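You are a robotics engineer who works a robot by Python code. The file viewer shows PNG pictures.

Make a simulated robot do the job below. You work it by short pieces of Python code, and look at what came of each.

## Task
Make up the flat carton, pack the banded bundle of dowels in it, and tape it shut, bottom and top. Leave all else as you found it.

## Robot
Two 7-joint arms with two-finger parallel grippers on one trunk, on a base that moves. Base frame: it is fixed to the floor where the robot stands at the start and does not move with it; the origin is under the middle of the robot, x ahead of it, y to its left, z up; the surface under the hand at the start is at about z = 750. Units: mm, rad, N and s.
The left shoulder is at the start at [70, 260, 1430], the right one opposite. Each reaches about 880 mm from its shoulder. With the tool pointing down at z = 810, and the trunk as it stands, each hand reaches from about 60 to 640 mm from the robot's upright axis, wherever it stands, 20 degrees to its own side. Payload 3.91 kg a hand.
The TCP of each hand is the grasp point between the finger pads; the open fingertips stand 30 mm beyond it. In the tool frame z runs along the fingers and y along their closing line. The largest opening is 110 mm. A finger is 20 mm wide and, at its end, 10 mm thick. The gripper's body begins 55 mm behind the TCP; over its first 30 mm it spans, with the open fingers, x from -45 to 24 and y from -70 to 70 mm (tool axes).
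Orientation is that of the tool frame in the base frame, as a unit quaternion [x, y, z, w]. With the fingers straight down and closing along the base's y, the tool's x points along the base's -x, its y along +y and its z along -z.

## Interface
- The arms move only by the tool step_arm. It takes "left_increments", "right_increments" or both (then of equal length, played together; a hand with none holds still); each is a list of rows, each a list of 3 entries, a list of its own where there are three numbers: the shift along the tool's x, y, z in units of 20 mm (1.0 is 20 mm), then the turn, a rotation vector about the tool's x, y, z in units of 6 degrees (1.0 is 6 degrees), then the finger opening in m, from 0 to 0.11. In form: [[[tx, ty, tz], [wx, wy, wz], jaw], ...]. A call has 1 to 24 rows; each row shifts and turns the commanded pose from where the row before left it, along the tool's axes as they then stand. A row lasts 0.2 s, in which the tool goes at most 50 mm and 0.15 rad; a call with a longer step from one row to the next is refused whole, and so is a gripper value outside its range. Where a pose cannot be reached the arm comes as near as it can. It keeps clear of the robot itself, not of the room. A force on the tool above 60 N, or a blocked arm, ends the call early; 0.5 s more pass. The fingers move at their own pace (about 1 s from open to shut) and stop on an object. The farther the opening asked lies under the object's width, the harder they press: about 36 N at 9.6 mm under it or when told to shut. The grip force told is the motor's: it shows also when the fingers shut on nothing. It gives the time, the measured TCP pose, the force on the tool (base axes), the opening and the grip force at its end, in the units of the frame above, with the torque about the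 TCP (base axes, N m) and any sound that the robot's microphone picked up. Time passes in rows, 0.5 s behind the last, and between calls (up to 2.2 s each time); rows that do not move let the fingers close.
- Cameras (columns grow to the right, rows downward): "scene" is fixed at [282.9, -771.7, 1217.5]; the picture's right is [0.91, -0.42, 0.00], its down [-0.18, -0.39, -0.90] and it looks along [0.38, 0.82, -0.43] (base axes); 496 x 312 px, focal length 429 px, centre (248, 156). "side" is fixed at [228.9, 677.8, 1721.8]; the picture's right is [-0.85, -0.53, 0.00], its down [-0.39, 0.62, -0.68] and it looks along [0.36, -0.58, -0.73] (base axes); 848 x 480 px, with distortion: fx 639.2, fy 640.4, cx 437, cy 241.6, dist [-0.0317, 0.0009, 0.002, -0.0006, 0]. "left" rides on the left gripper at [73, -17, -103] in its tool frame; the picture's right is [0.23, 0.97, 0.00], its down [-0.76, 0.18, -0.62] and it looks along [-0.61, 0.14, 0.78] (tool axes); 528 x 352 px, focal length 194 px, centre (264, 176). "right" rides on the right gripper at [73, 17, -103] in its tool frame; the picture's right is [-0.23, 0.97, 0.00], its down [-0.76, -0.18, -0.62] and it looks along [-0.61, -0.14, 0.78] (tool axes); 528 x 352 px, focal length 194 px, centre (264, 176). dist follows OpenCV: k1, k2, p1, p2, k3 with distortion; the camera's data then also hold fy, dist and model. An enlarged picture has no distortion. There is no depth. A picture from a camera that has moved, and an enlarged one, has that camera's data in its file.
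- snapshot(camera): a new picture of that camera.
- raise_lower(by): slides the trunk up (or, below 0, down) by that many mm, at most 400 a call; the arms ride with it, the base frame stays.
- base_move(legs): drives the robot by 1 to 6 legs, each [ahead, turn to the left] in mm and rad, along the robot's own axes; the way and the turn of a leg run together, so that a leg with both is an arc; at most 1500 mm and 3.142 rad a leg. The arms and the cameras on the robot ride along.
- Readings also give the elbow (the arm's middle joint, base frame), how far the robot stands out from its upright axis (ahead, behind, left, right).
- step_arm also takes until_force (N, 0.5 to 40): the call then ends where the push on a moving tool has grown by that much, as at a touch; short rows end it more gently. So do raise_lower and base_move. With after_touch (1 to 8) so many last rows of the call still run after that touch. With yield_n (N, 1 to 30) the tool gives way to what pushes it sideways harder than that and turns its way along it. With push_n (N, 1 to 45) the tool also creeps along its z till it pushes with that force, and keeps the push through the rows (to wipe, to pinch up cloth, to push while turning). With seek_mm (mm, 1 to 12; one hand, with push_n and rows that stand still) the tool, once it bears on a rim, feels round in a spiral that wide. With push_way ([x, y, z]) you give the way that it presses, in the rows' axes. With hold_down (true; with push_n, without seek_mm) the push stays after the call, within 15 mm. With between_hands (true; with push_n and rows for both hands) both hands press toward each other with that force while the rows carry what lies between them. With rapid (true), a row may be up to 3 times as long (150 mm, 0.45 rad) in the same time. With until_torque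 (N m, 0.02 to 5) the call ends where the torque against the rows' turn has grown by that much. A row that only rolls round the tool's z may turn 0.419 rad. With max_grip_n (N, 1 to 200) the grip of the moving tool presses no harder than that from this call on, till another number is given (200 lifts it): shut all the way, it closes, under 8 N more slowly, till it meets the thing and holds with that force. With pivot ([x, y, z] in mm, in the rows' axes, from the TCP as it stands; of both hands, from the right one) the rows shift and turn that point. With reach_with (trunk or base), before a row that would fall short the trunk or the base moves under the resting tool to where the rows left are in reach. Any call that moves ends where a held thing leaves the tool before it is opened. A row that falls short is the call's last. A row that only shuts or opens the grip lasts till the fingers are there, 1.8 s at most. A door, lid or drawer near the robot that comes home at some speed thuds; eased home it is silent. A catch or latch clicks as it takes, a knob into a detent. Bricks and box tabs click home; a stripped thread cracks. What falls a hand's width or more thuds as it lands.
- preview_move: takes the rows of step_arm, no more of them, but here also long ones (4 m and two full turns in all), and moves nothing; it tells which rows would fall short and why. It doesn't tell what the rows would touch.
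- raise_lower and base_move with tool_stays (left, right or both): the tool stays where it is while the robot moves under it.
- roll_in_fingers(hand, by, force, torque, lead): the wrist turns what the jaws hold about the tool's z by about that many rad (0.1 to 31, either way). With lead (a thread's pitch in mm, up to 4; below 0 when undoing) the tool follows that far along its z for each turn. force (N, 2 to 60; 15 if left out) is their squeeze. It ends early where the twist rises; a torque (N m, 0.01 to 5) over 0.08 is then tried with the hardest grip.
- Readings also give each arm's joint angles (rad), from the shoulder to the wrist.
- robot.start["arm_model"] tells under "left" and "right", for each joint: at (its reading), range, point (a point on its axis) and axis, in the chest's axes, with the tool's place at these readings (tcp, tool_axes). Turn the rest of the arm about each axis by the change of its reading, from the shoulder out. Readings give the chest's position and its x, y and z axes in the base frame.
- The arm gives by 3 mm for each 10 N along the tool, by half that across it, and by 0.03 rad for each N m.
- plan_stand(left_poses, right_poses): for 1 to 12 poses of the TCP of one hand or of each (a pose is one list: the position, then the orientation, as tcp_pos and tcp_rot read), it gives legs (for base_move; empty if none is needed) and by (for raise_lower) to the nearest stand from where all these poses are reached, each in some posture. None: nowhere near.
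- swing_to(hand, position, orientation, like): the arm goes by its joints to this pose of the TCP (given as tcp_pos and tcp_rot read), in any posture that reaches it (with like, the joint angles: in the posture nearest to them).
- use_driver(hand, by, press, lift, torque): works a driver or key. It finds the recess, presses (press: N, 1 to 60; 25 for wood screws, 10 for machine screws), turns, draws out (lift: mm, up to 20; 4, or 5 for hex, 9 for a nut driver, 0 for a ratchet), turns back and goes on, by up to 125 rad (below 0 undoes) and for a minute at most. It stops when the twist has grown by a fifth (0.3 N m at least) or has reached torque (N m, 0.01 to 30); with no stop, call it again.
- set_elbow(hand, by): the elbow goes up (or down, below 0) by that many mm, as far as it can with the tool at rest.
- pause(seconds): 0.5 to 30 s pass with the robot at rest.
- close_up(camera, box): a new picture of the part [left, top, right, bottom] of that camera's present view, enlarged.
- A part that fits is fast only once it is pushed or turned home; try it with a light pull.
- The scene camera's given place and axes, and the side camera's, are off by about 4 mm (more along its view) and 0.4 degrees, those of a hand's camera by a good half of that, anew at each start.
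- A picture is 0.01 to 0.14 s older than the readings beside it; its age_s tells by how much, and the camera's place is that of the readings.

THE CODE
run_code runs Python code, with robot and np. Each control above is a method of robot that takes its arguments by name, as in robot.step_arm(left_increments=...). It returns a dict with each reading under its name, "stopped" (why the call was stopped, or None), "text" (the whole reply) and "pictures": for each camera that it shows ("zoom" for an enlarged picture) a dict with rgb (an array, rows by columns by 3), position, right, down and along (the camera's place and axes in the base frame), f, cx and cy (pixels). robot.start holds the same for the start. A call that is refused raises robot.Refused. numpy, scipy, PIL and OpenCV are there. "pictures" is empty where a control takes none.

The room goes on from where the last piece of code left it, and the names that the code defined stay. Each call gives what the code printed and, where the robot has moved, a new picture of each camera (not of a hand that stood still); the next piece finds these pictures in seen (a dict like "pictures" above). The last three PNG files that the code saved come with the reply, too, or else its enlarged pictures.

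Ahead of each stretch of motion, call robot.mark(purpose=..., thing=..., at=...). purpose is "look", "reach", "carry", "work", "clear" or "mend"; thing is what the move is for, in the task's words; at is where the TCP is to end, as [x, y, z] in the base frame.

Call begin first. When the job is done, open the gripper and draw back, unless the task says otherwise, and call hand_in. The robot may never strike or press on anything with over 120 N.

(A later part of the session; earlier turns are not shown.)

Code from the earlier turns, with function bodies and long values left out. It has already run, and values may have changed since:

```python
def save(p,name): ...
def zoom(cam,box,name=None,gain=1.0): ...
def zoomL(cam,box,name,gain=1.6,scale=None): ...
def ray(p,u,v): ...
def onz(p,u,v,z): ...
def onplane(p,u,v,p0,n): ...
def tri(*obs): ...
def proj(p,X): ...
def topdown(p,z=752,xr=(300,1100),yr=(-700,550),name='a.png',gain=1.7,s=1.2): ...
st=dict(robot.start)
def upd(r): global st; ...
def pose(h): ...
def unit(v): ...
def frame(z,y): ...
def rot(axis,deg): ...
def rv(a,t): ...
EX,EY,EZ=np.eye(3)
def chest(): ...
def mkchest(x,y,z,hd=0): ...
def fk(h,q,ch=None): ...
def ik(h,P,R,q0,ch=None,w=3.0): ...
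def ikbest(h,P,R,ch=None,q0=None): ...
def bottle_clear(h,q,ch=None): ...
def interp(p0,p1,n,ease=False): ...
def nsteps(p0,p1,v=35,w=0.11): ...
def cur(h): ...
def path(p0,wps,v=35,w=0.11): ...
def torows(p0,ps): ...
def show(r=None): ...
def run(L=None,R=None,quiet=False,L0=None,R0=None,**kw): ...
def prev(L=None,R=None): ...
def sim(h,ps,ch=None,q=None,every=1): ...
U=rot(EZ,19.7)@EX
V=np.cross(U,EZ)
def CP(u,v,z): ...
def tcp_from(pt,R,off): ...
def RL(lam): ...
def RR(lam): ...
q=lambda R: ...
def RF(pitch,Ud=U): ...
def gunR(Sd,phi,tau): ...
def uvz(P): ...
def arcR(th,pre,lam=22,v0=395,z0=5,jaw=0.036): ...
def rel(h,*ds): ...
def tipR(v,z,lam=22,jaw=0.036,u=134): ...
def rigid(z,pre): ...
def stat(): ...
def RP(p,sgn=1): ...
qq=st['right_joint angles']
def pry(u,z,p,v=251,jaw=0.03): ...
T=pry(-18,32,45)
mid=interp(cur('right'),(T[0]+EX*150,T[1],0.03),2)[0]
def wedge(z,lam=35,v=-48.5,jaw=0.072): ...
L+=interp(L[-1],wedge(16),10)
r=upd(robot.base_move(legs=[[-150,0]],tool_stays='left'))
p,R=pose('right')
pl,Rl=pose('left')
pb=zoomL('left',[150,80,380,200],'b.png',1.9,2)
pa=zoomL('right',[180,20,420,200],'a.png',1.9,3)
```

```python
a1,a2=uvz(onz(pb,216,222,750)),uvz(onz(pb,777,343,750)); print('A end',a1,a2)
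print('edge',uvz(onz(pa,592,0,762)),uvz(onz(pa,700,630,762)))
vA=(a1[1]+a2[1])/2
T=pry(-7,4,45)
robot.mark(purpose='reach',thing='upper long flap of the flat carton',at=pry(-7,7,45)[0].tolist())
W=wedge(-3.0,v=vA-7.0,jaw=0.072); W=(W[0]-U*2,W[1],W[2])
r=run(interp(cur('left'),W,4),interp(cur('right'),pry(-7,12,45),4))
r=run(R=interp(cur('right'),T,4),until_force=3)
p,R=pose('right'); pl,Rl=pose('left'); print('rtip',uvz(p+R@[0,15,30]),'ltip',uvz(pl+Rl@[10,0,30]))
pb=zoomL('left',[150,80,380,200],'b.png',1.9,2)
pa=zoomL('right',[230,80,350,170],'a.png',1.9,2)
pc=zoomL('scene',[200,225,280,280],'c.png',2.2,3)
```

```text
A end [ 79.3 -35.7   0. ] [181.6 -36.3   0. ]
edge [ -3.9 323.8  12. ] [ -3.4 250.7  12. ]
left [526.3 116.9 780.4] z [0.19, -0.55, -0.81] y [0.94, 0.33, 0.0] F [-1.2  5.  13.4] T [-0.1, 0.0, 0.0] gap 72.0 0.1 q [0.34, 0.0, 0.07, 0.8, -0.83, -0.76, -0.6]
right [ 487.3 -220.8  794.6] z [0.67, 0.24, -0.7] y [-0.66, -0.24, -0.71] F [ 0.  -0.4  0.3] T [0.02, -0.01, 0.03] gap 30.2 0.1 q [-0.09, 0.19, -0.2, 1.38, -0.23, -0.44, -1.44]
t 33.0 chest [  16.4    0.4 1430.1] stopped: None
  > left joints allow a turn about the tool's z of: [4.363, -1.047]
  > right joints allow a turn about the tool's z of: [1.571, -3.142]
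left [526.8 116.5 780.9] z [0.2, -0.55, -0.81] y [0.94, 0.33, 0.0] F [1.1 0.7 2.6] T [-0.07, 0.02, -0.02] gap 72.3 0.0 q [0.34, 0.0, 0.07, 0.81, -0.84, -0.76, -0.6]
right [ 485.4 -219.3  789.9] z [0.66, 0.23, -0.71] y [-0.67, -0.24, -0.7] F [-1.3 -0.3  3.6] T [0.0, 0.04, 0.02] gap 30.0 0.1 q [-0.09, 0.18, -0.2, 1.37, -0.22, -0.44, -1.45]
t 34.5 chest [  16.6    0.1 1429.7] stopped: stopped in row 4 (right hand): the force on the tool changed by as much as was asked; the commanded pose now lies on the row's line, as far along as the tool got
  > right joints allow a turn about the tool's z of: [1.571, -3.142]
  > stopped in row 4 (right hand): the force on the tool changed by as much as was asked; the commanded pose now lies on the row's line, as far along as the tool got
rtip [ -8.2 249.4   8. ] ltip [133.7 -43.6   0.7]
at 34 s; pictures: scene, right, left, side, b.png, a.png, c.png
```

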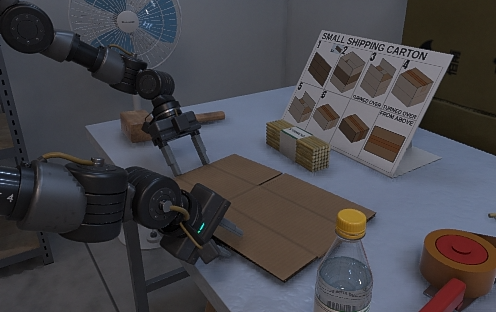

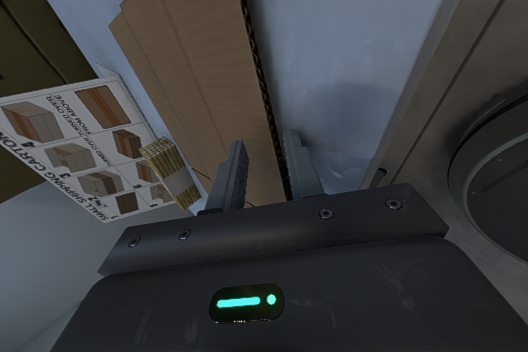

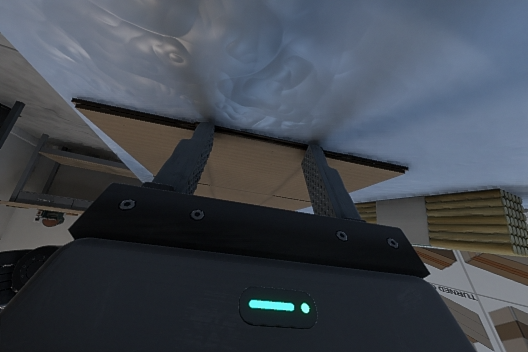

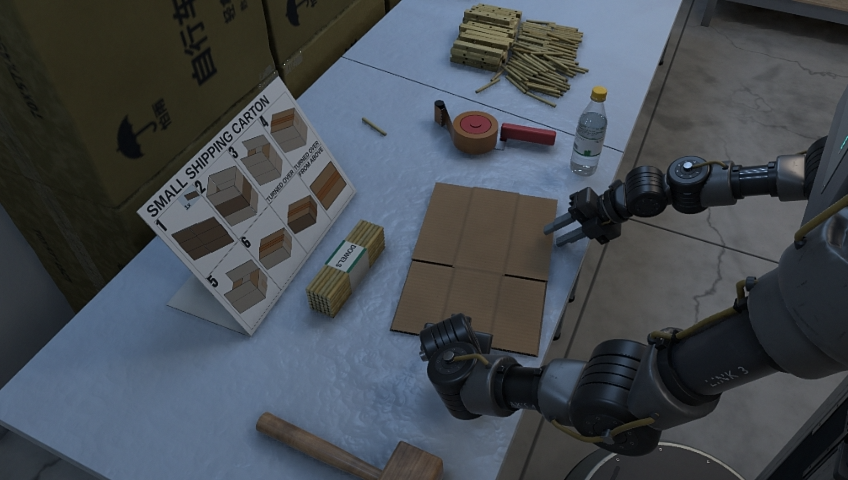

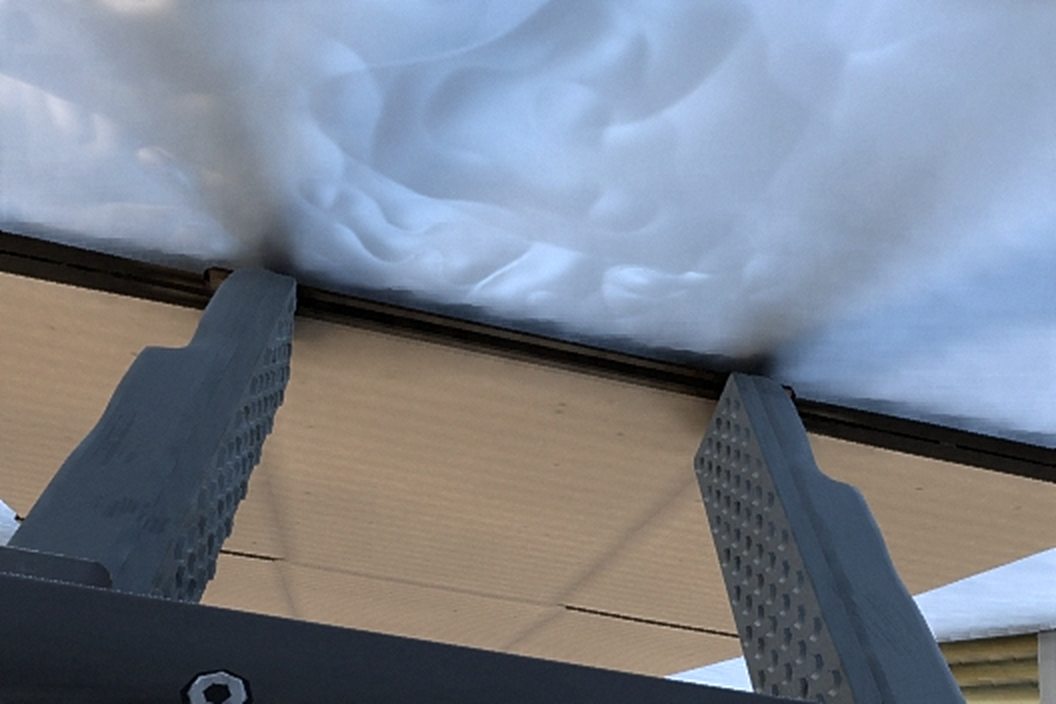

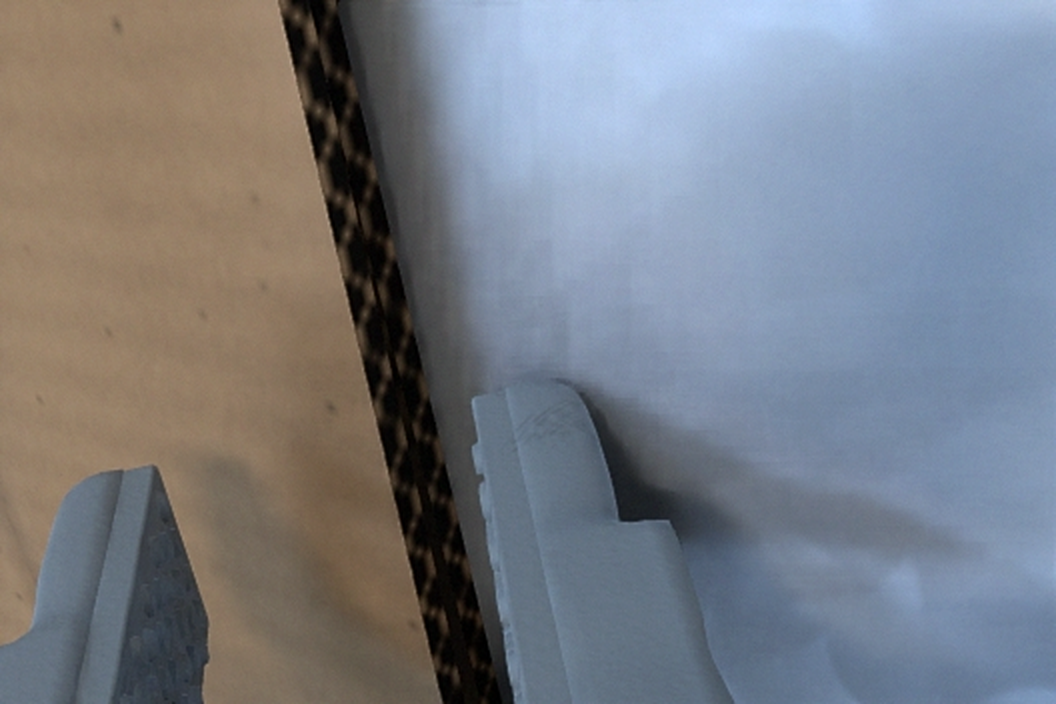

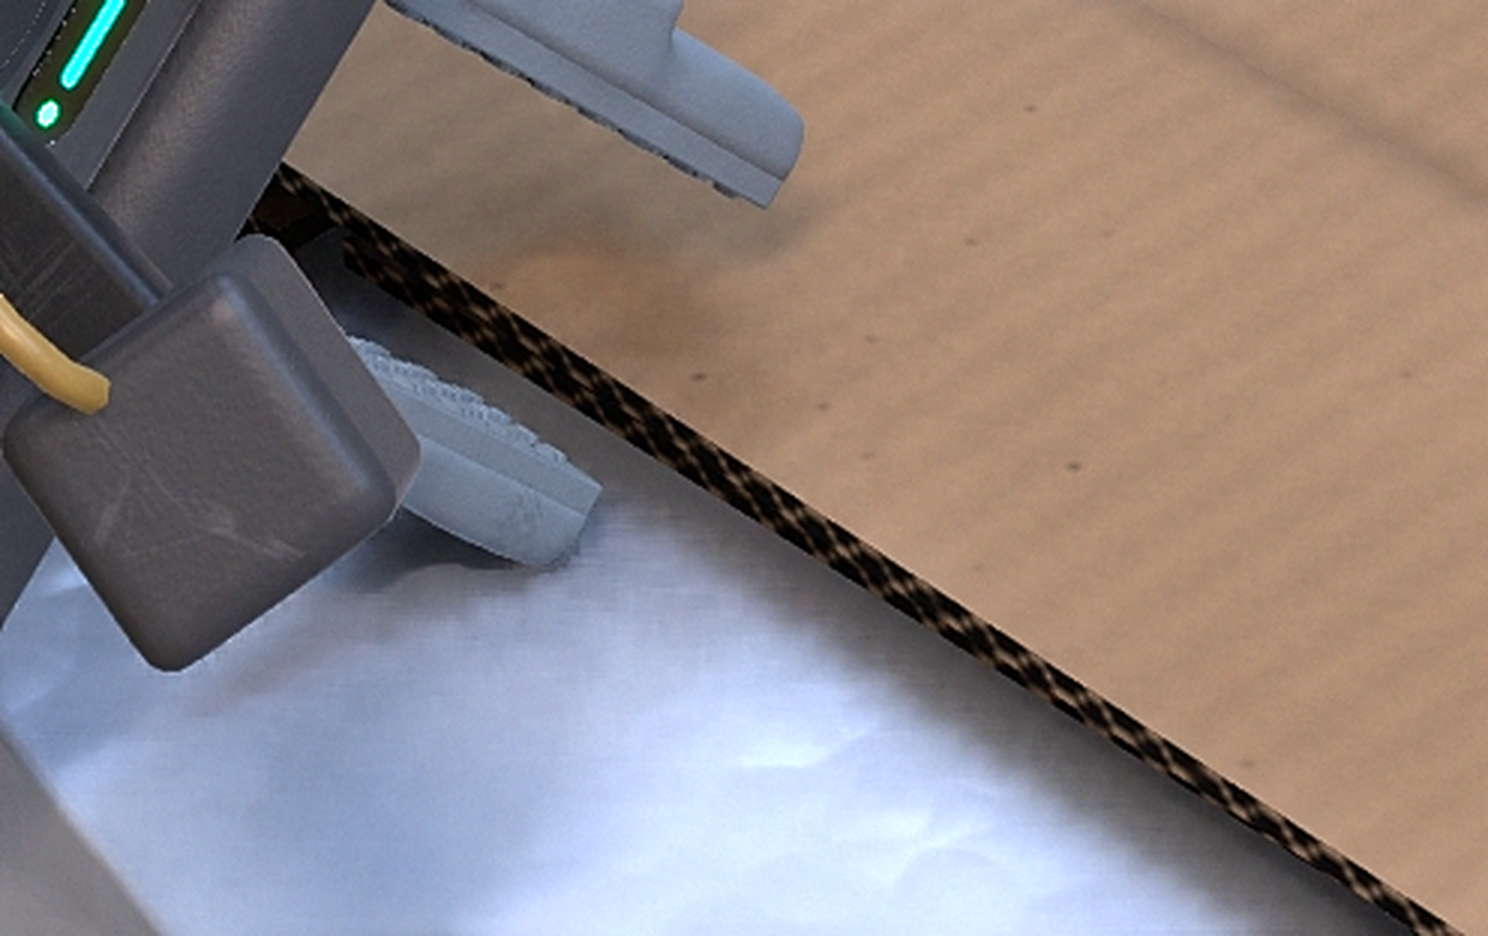

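```python
print('A end',uvz(onz(pb,209,268,750)),uvz(onz(pb,792,387,750)))
```

```text
A end [ 81.7 -35.2   0. ] [183.1 -35.7   0. ]
at 34 s; pictures: none, as the robot has not moved
```

```python
p,R_=pose('right'); t0=uvz(p+R_@[0,15,30])
def pr(du,dz,p): return pry(t0[0]+du,t0[2]+dz,p,v=t0[1])
R=[pr(1,1.2,45),pr(3,1.3,45),pr(5,1.3,45),pr(6,1.3,45),pr(8,1.3,45),pr(10.5,1.5,45),pr(12,3.5,44),pr(13.5,7,42),pr(15,11,38)]
robot.mark(purpose='work',thing='upper long flap of the flat carton',at=R[-1][0].tolist())
r=run(rel('left',EZ*5,EZ*5+V*4.5,V*5.5-EZ*0,V*6-EZ*2.5),R)
p,R=pose('right'); pl,Rl=pose('left'); print('rtip',uvz(p+R@[0,15,30]),'ltip',uvz(pl+Rl@[10,0,30]))
pb=zoomL('left',[150,80,380,200],'b.png',1.9,2)
pa=zoomL('right',[230,80,350,170],'a.png',1.9,2)
pc=zoomL('scene',[200,225,280,280],'c.png',2.2,3)
```

```text
left [529.7 112.8 783.4] z [0.21, -0.55, -0.81] y [0.94, 0.34, 0.01] F [-3.3  2.5 13.2] T [-0.04, -0.15, 0.13] gap 72.2 0.0 q [0.34, -0.0, 0.06, 0.8, -0.82, -0.75, -0.6]
right [ 495.1 -217.4  797.4] z [0.74, 0.27, -0.61] y [-0.58, -0.21, -0.79] F [-0.2 -1.7 -0.7] T [-0.04, 0.04, 0.0] gap 30.8 0.7 q [-0.09, 0.18, -0.2, 1.33, -0.2, -0.28, -1.47]
t 37.3 chest [  16.4    0.5 1429.3] stopped: None
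  > left joints allow a turn about the tool's z of: [4.363, -1.047]
  > right joints allow a turn about the tool's z of: [1.92, -2.967]
rtip [  5.7 250.8  17.1] ltip [135.5 -39.    3.2]
at 37 s; pictures: scene, right, left, side, b.png, a.png, c.png
```

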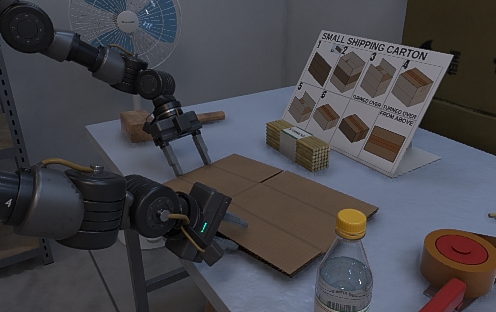

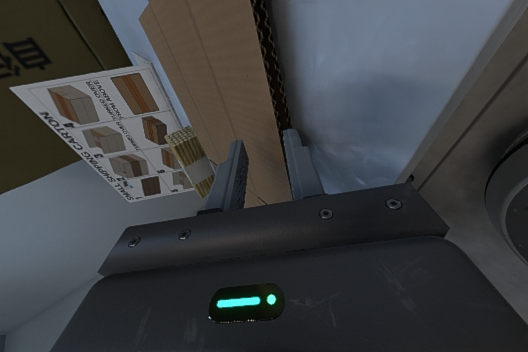

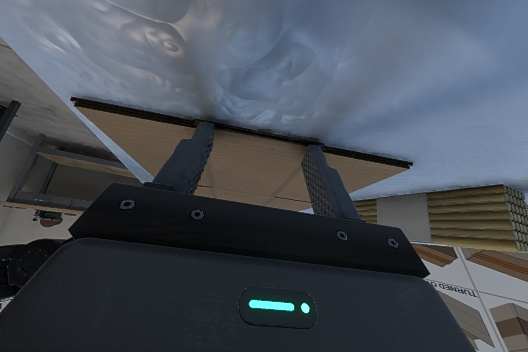

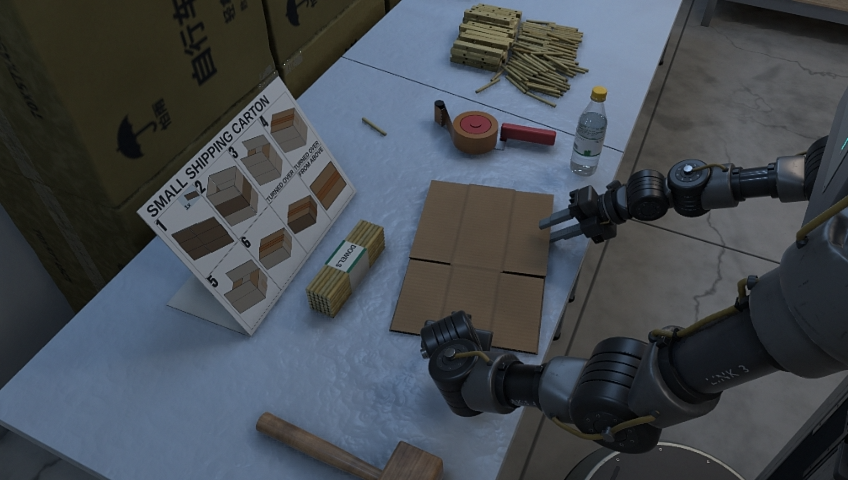

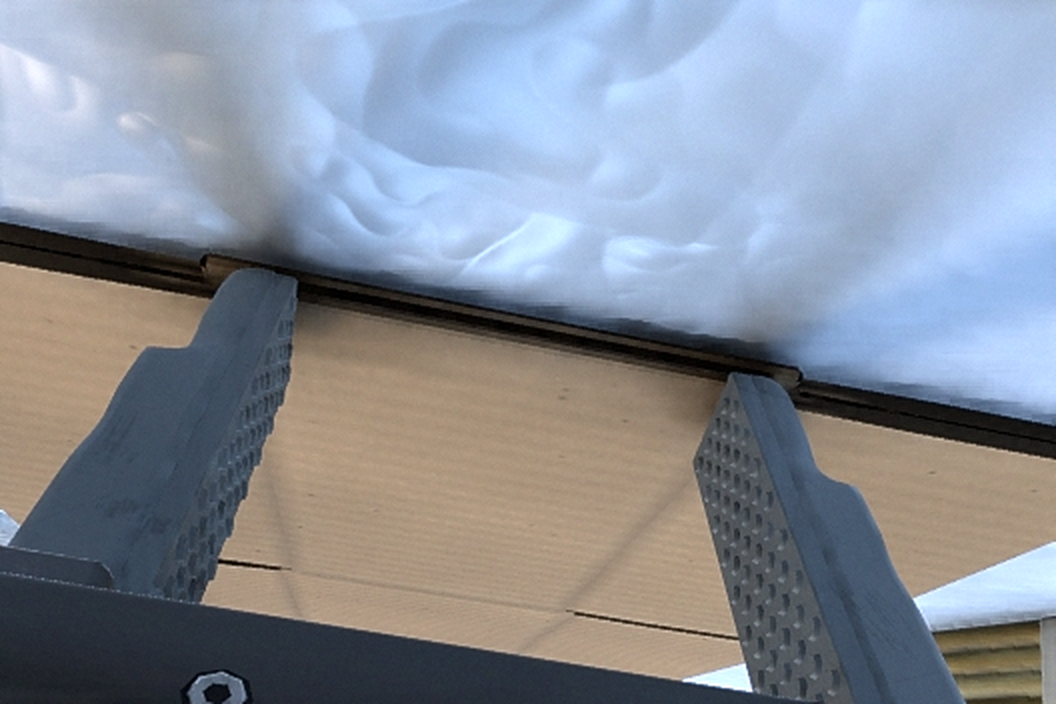

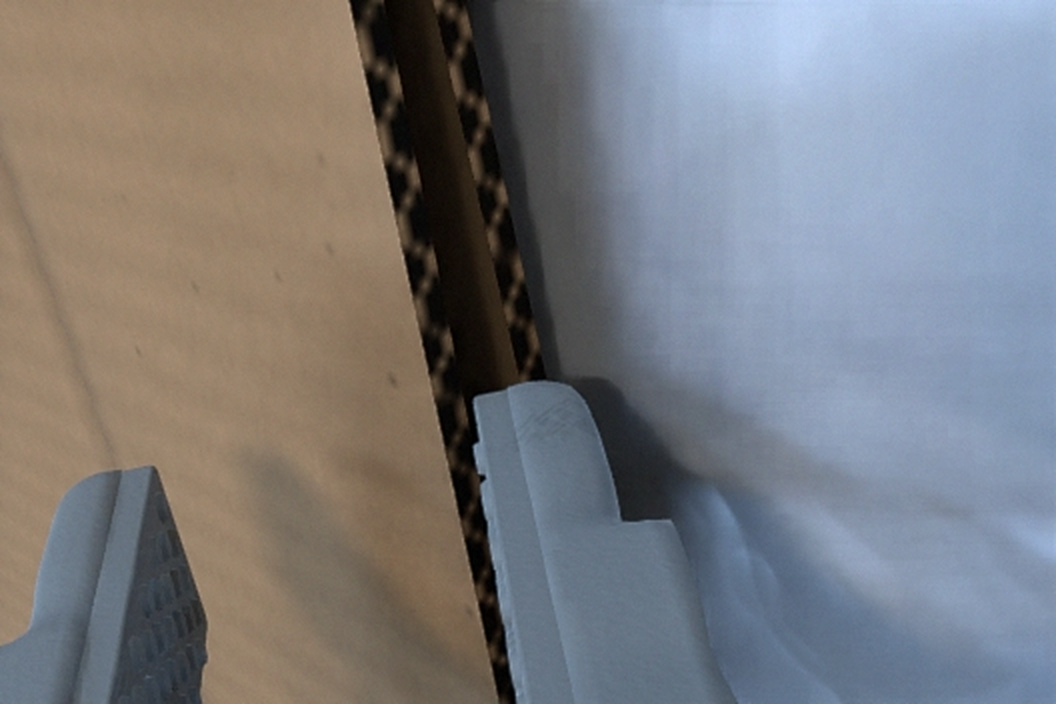

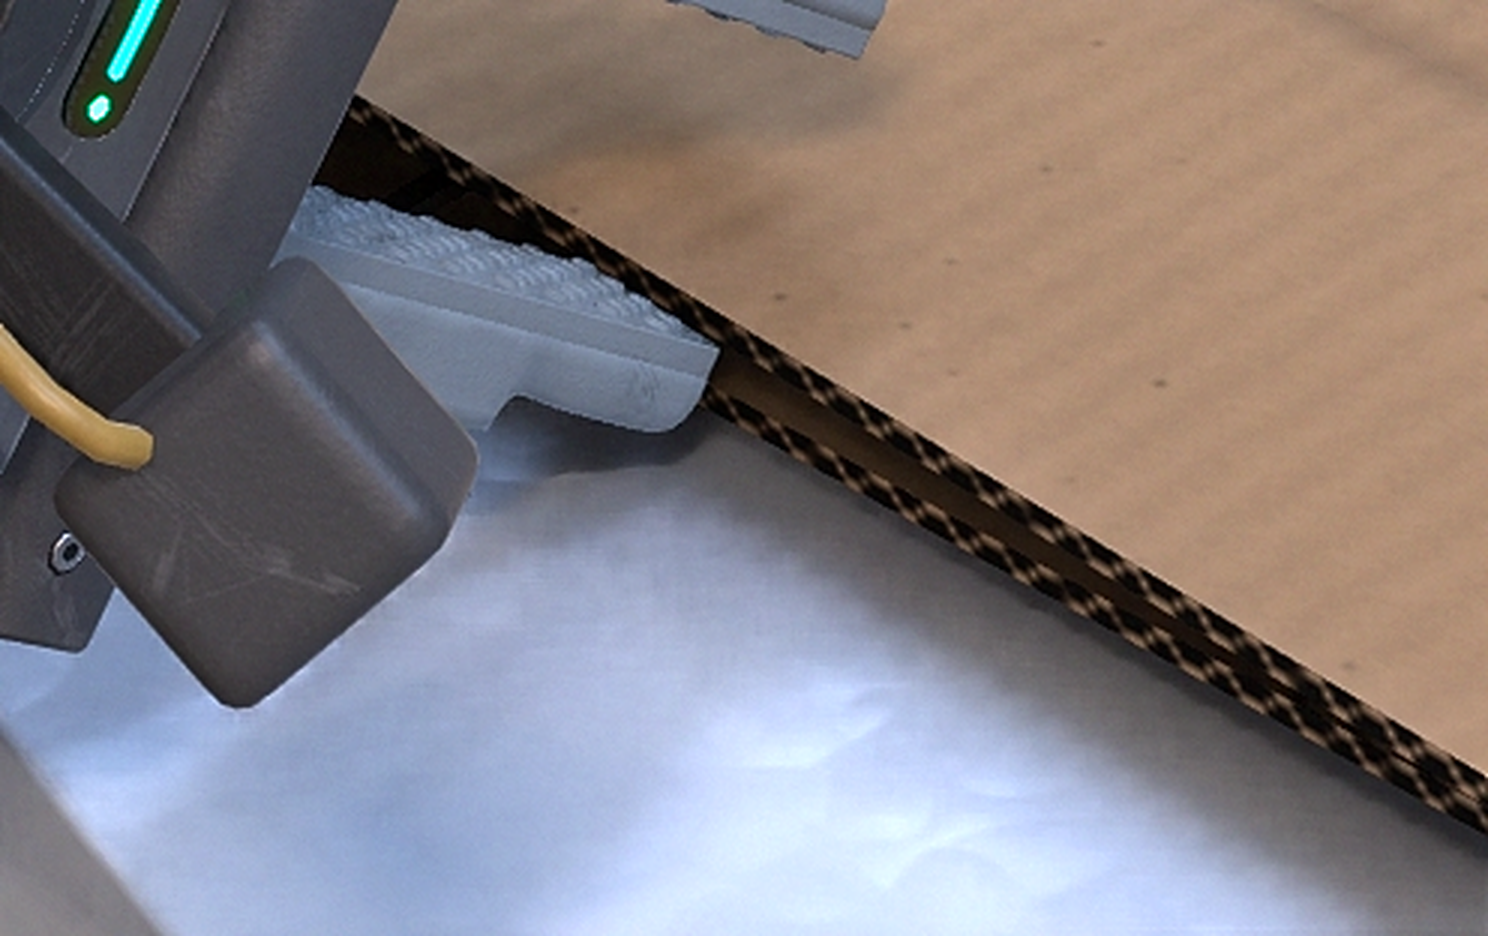

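```python
p,R_=pose('right'); t0=uvz(p+R_@[0,15,30])
def pr(du,dz,p,dv=0,jaw=0.03): return pry(t0[0]+du,t0[2]+dz,p,v=t0[1]+dv,jaw=jaw)
R=[pr(0.5,3,34),pr(1,7,29),pr(2,12,24,-0.5),pr(3,18,19,-1.5),pr(4.5,24,15,-2.5)]
robot.mark(purpose='work',thing='upper long flap of the flat carton',at=R[-1][0].tolist())
r=run(rel('left',-EZ*2+V*0.5),R)
p,R=pose('right'); pl,Rl=pose('left'); print('rtip',uvz(p+R@[0,15,30]),'ltip',uvz(pl+Rl@[10,0,30]))
pa=zoomL('right',[230,80,350,170],'a.png',1.9,2)
pc=zoomL('scene',[190,190,330,285],'c.png',2.2,3)
pb=zoomL('side',[380,165,620,365],'b.png',1.9,1)
```

```text
left [529.9 112.9 782.9] z [0.21, -0.55, -0.81] y [0.94, 0.34, 0.02] F [-4.8  4.4 16.9] T [0.05, -0.27, 0.19] gap 72.2 0.1 q [0.34, -0.0, 0.06, 0.8, -0.82, -0.74, -0.61]
right [ 488.7 -217.5  812.6] z [0.91, 0.33, -0.26] y [-0.25, -0.09, -0.97] F [-0.4 -1.2 -0.6] T [0.01, 0.04, -0.03] gap 30.8 0.1 q [-0.11, 0.17, -0.19, 1.14, -0.17, 0.32, -1.52]
t 38.9 chest [  17.3   -1.1 1429.9] stopped: None
  > left joints allow a turn about the tool's z of: [4.363, -1.047]
  > right joints allow a turn about the tool's z of: [3.491, -2.967]
rtip [ 10.2 248.7  40.3] ltip [135.9 -38.9   2.7]
at 39 s; pictures: scene, right, side, a.png, c.png, b.png
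```

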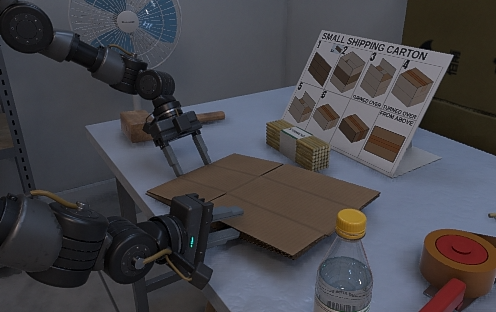

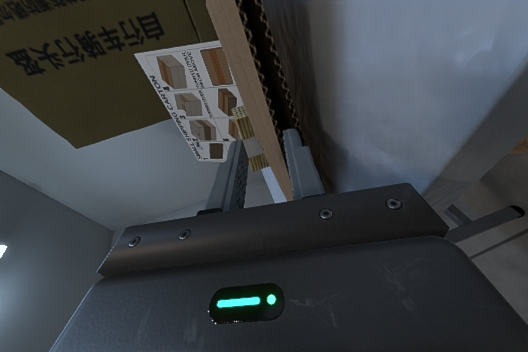

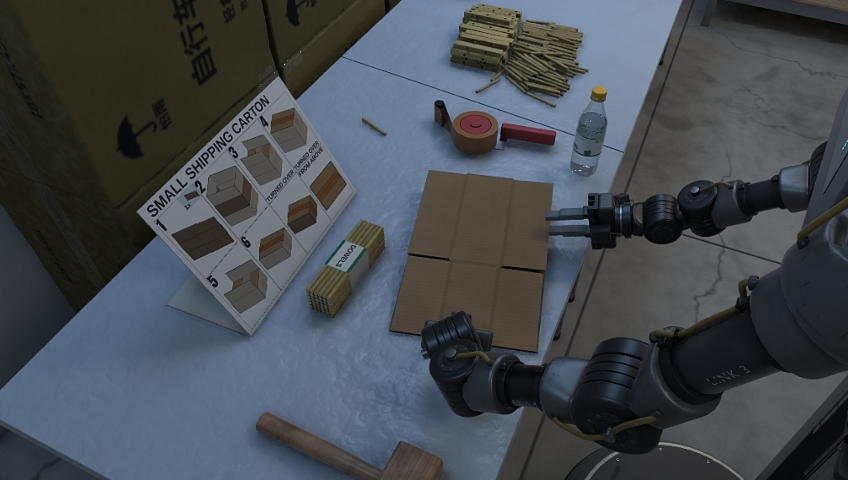

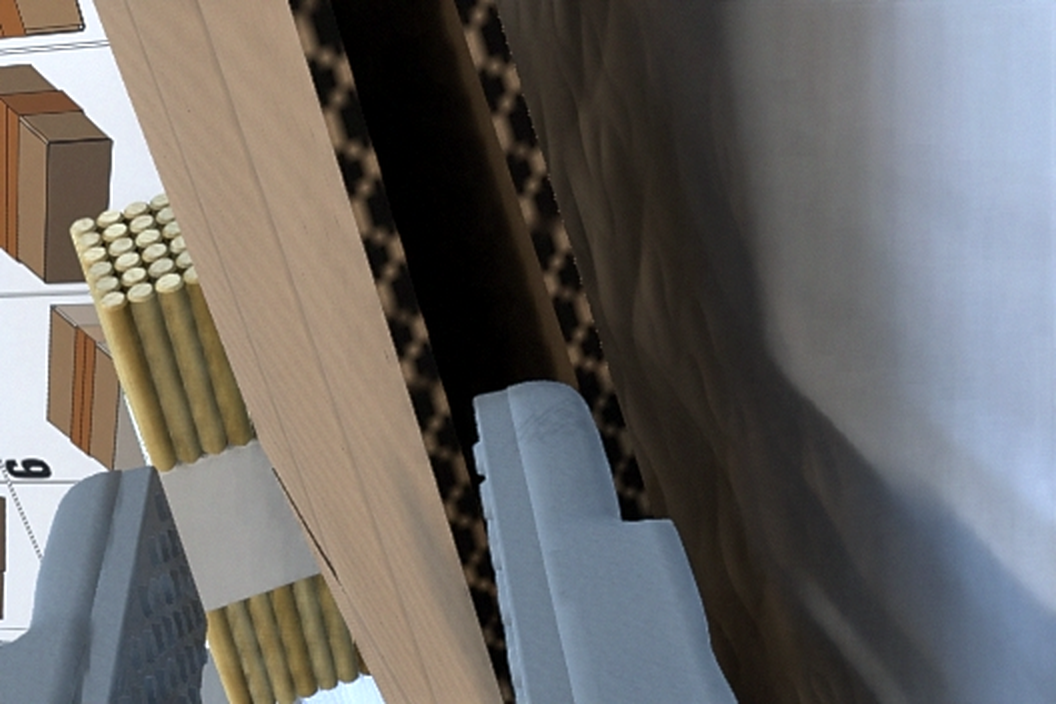

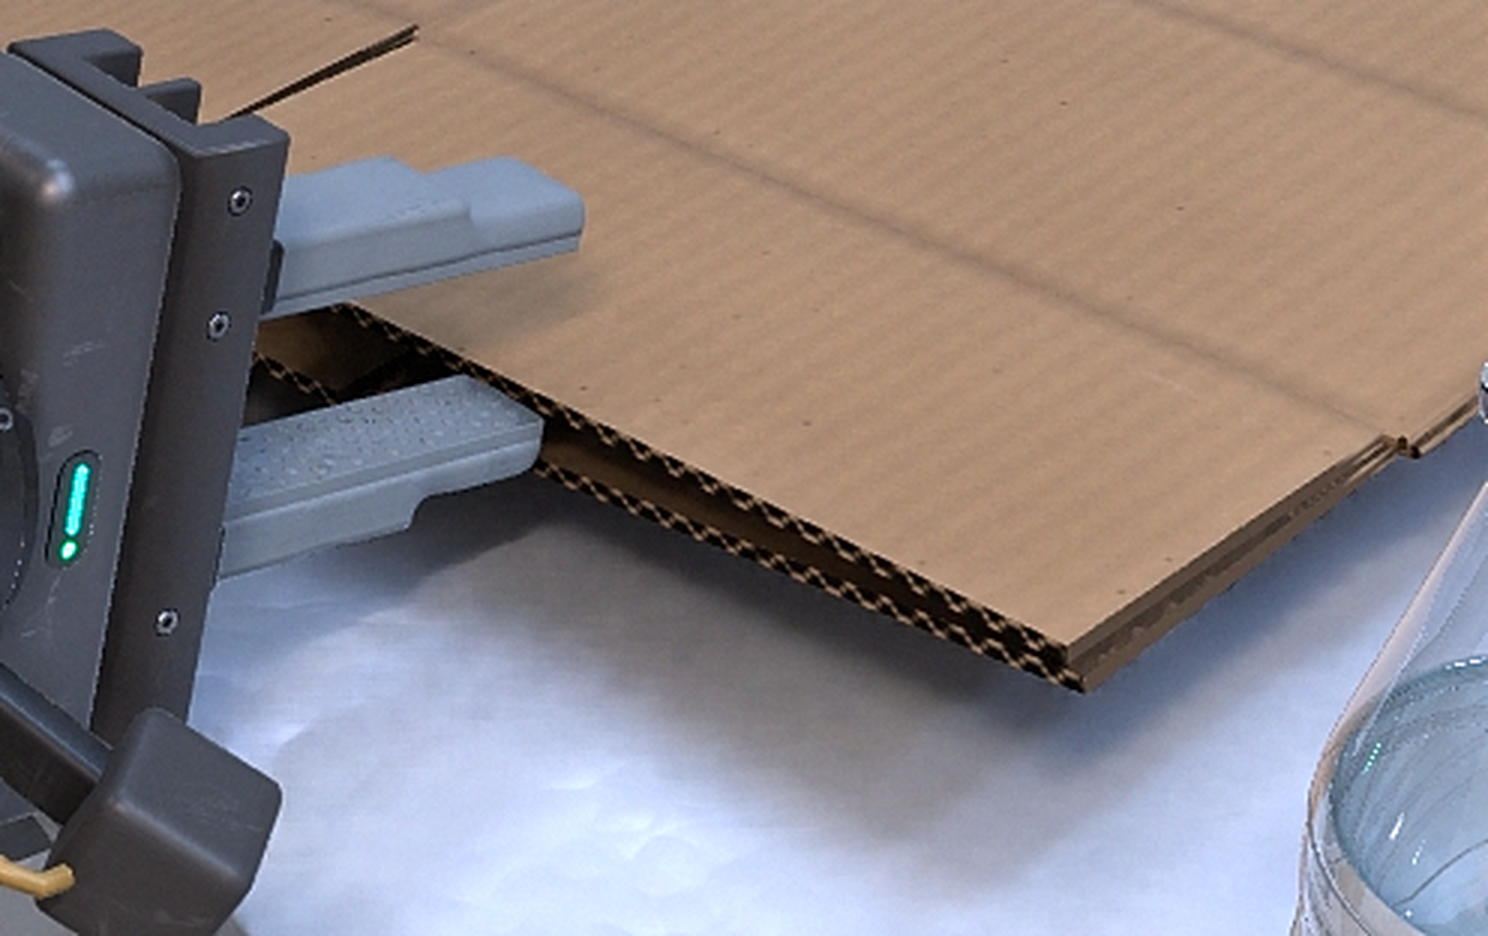

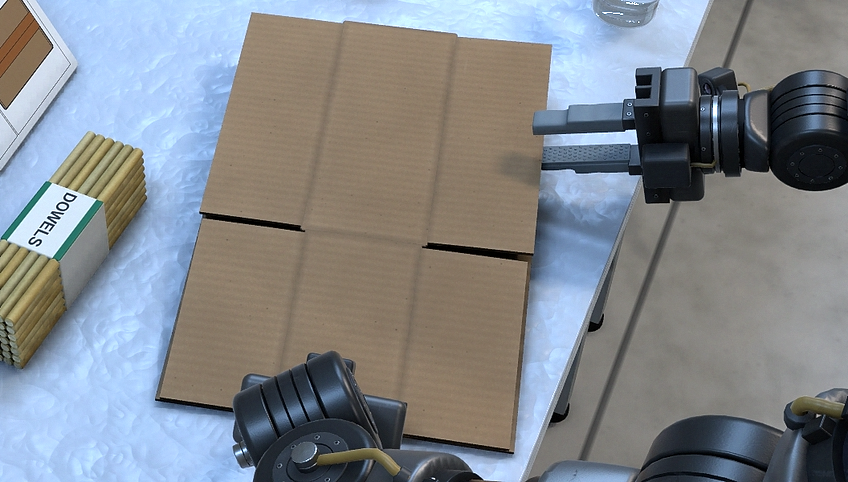

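```python
def hp(u,v,z,p,roll,yaw=1.8,jaw=0.03,half=None):
    R_=rot(EZ,yaw)@rot(U,-roll)@RP(p,-1)
    return (tcp_from(CP(u,v,z),R_,[0,jaw*500 if half is None else half,30]),R_,jaw)
print((rot(U,-5)@V))
p,R_=pose('right'); t0=uvz(p+R_@[0,15,30]); u0=t0[0]
R=[hp(u0+.3,248.2,44,12,4,0.6),hp(u0+.6,247,52,8,8,1.2),hp(u0+1,245.3,61,4,10.5,1.8),hp(u0+2,243.3,70,1,12.5),hp(u0+5,243.3,70,1,12.5),hp(u0+10,243,70,1,12.5),hp(u0+15,243,70,1,12.5)]
robot.mark(purpose='reach',thing='upper long flap of the flat carton',at=R[-1][0].tolist())
r=run(R=R)
p,R=pose('right'); pl,Rl=pose('left'); print('rtip',uvz(p+R@[0,15,30]),'ltip',uvz(pl+Rl@[10,0,30]))
pa=zoomL('right',[230,80,350,170],'a.png',1.9,2)
pc=zoomL('scene',[190,170,330,265],'c.png',2.2,3)
```

```text
[ 0.3 -0.9  0.1]
left [531.7 112.5 782.7] z [0.22, -0.54, -0.81] y [0.94, 0.34, 0.03] F [-4.3  3.8 15.6] T [0.13, -0.58, 0.2] gap 72.2 0.0 q [0.33, -0.0, 0.06, 0.81, -0.81, -0.74, -0.61]
right [ 497.  -206.6  837.1] z [0.93, 0.36, -0.02] y [0.06, -0.21, -0.98] F [-0.1 -0.2 -0.8] T [-0.02, 0.04, -0.02] gap 30.8 0.8 q [-0.05, 0.17, -0.28, 1.0, -0.1, 0.66, -1.7]
t 40.8 chest [  17.6   -1.2 1429.9] stopped: None
  > right joints allow a turn about the tool's z of: [6.283, -2.967]
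rtip [ 26.5 243.8  71.9] ltip [137.8 -38.    2.5]
at 41 s; pictures: scene, right, side, a.png, c.png
```

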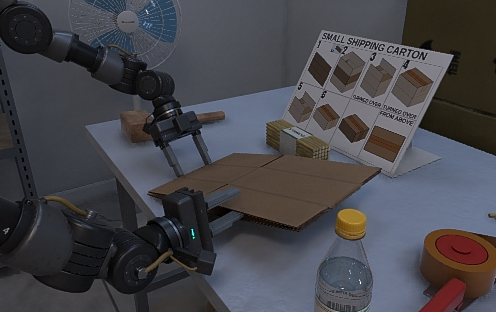

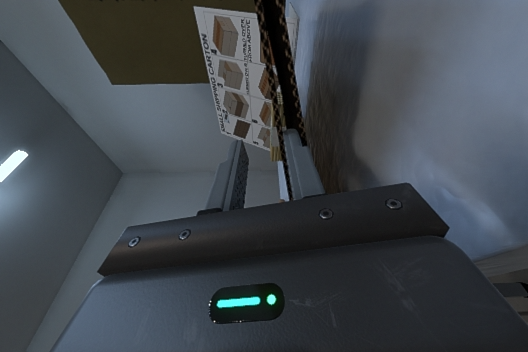

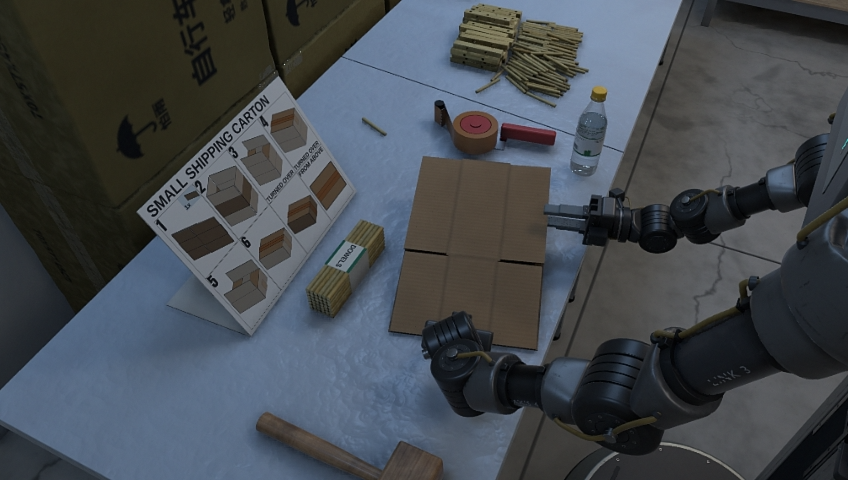

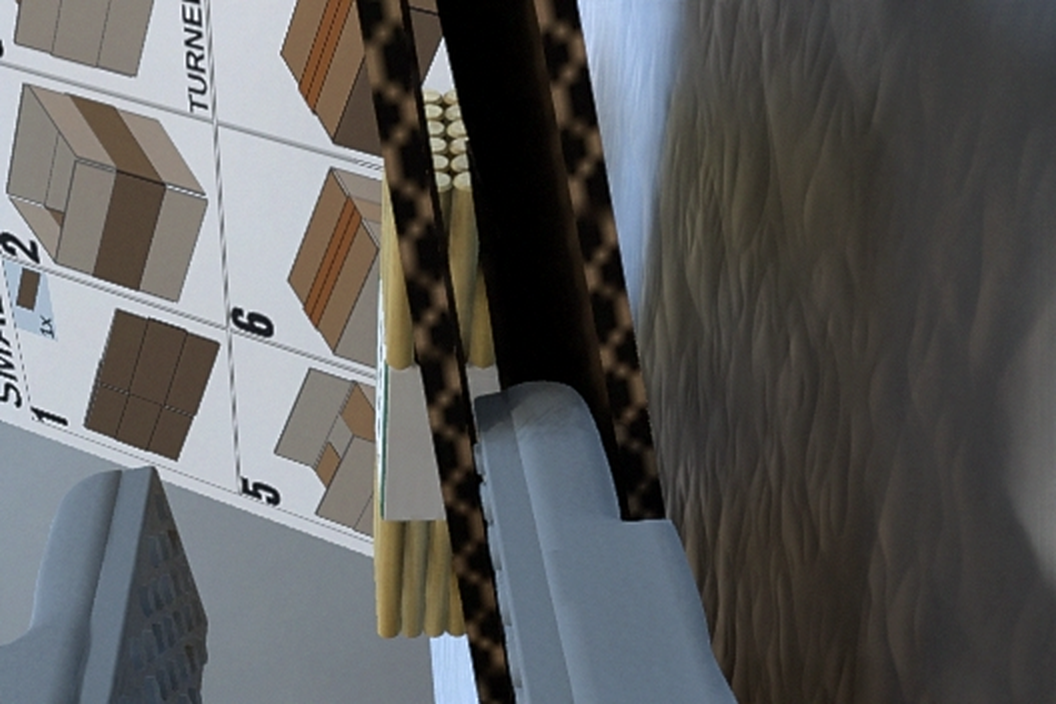

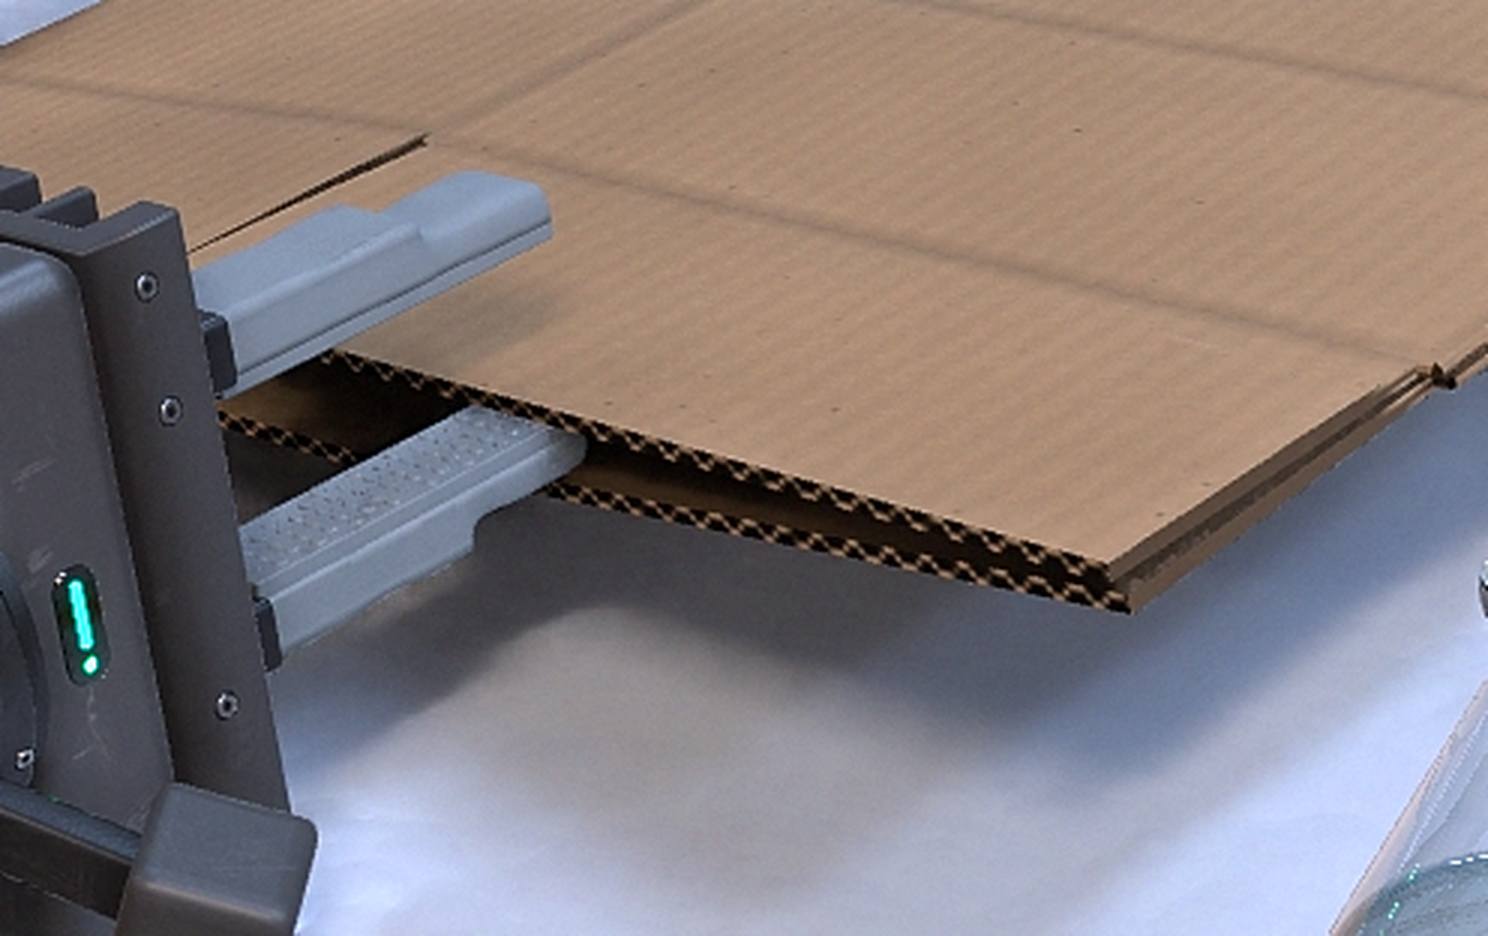

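```python
p,R_=pose('right'); t0=uvz(p+R_@[0,15,30]); u0=t0[0]
R=[hp(u0+4,240,71,1,12.5,2.5),hp(u0+8,235,70,1,12.5,3),hp(u0+11,230,69,1,12.5,3.2)]
robot.mark(purpose='reach',thing='upper long flap of the flat carton',at=R[-1][0].tolist())
r=run(R=R,quiet=True)
pc=zoomL('scene',[190,170,330,265],'b.png',2.2,2)
P,R_=pose('right')
r=run(R=[(P+R_[:,1]*d,R_,0.0) for d in (1,5,8,8)])
p,R=pose('right'); pl,Rl=pose('left'); print('rtip',uvz(p+R@[0,1.5,30]),'ltip',uvz(pl+Rl@[10,0,30]))
pc=zoomL('scene',[190,170,330,265],'c.png',2.2,2)
pa=zoomL('side',[380,140,620,365],'a.png',1.9,2)
```

```text
left [532.2 112.2 782.6] z [0.22, -0.54, -0.81] y [0.94, 0.34, 0.03] F [-2.7  4.1 14.4] T [0.11, -0.61, 0.12] gap 72.3 0.0 q [0.33, -0.0, 0.06, 0.81, -0.81, -0.74, -0.61]
right [ 503.2 -191.8  825.4] z [0.92, 0.39, -0.01] y [0.07, -0.2, -0.98] F [ 0.  -0.6  0.2] T [0.04, 0.08, -0.07] gap 2.4 36.3 q [0.0, 0.15, -0.32, 0.89, -0.1, 0.72, -1.71]
t 42.7 chest [  15.9    0.3 1429.4] stopped: None
  > right joints allow a turn about the tool's z of: [5.76, -2.443]
rtip [ 37.4 228.2  73.5] ltip [138.1 -37.5   2.4]
at 43 s; pictures: scene, right, side, b.png, c.png, a.png
```

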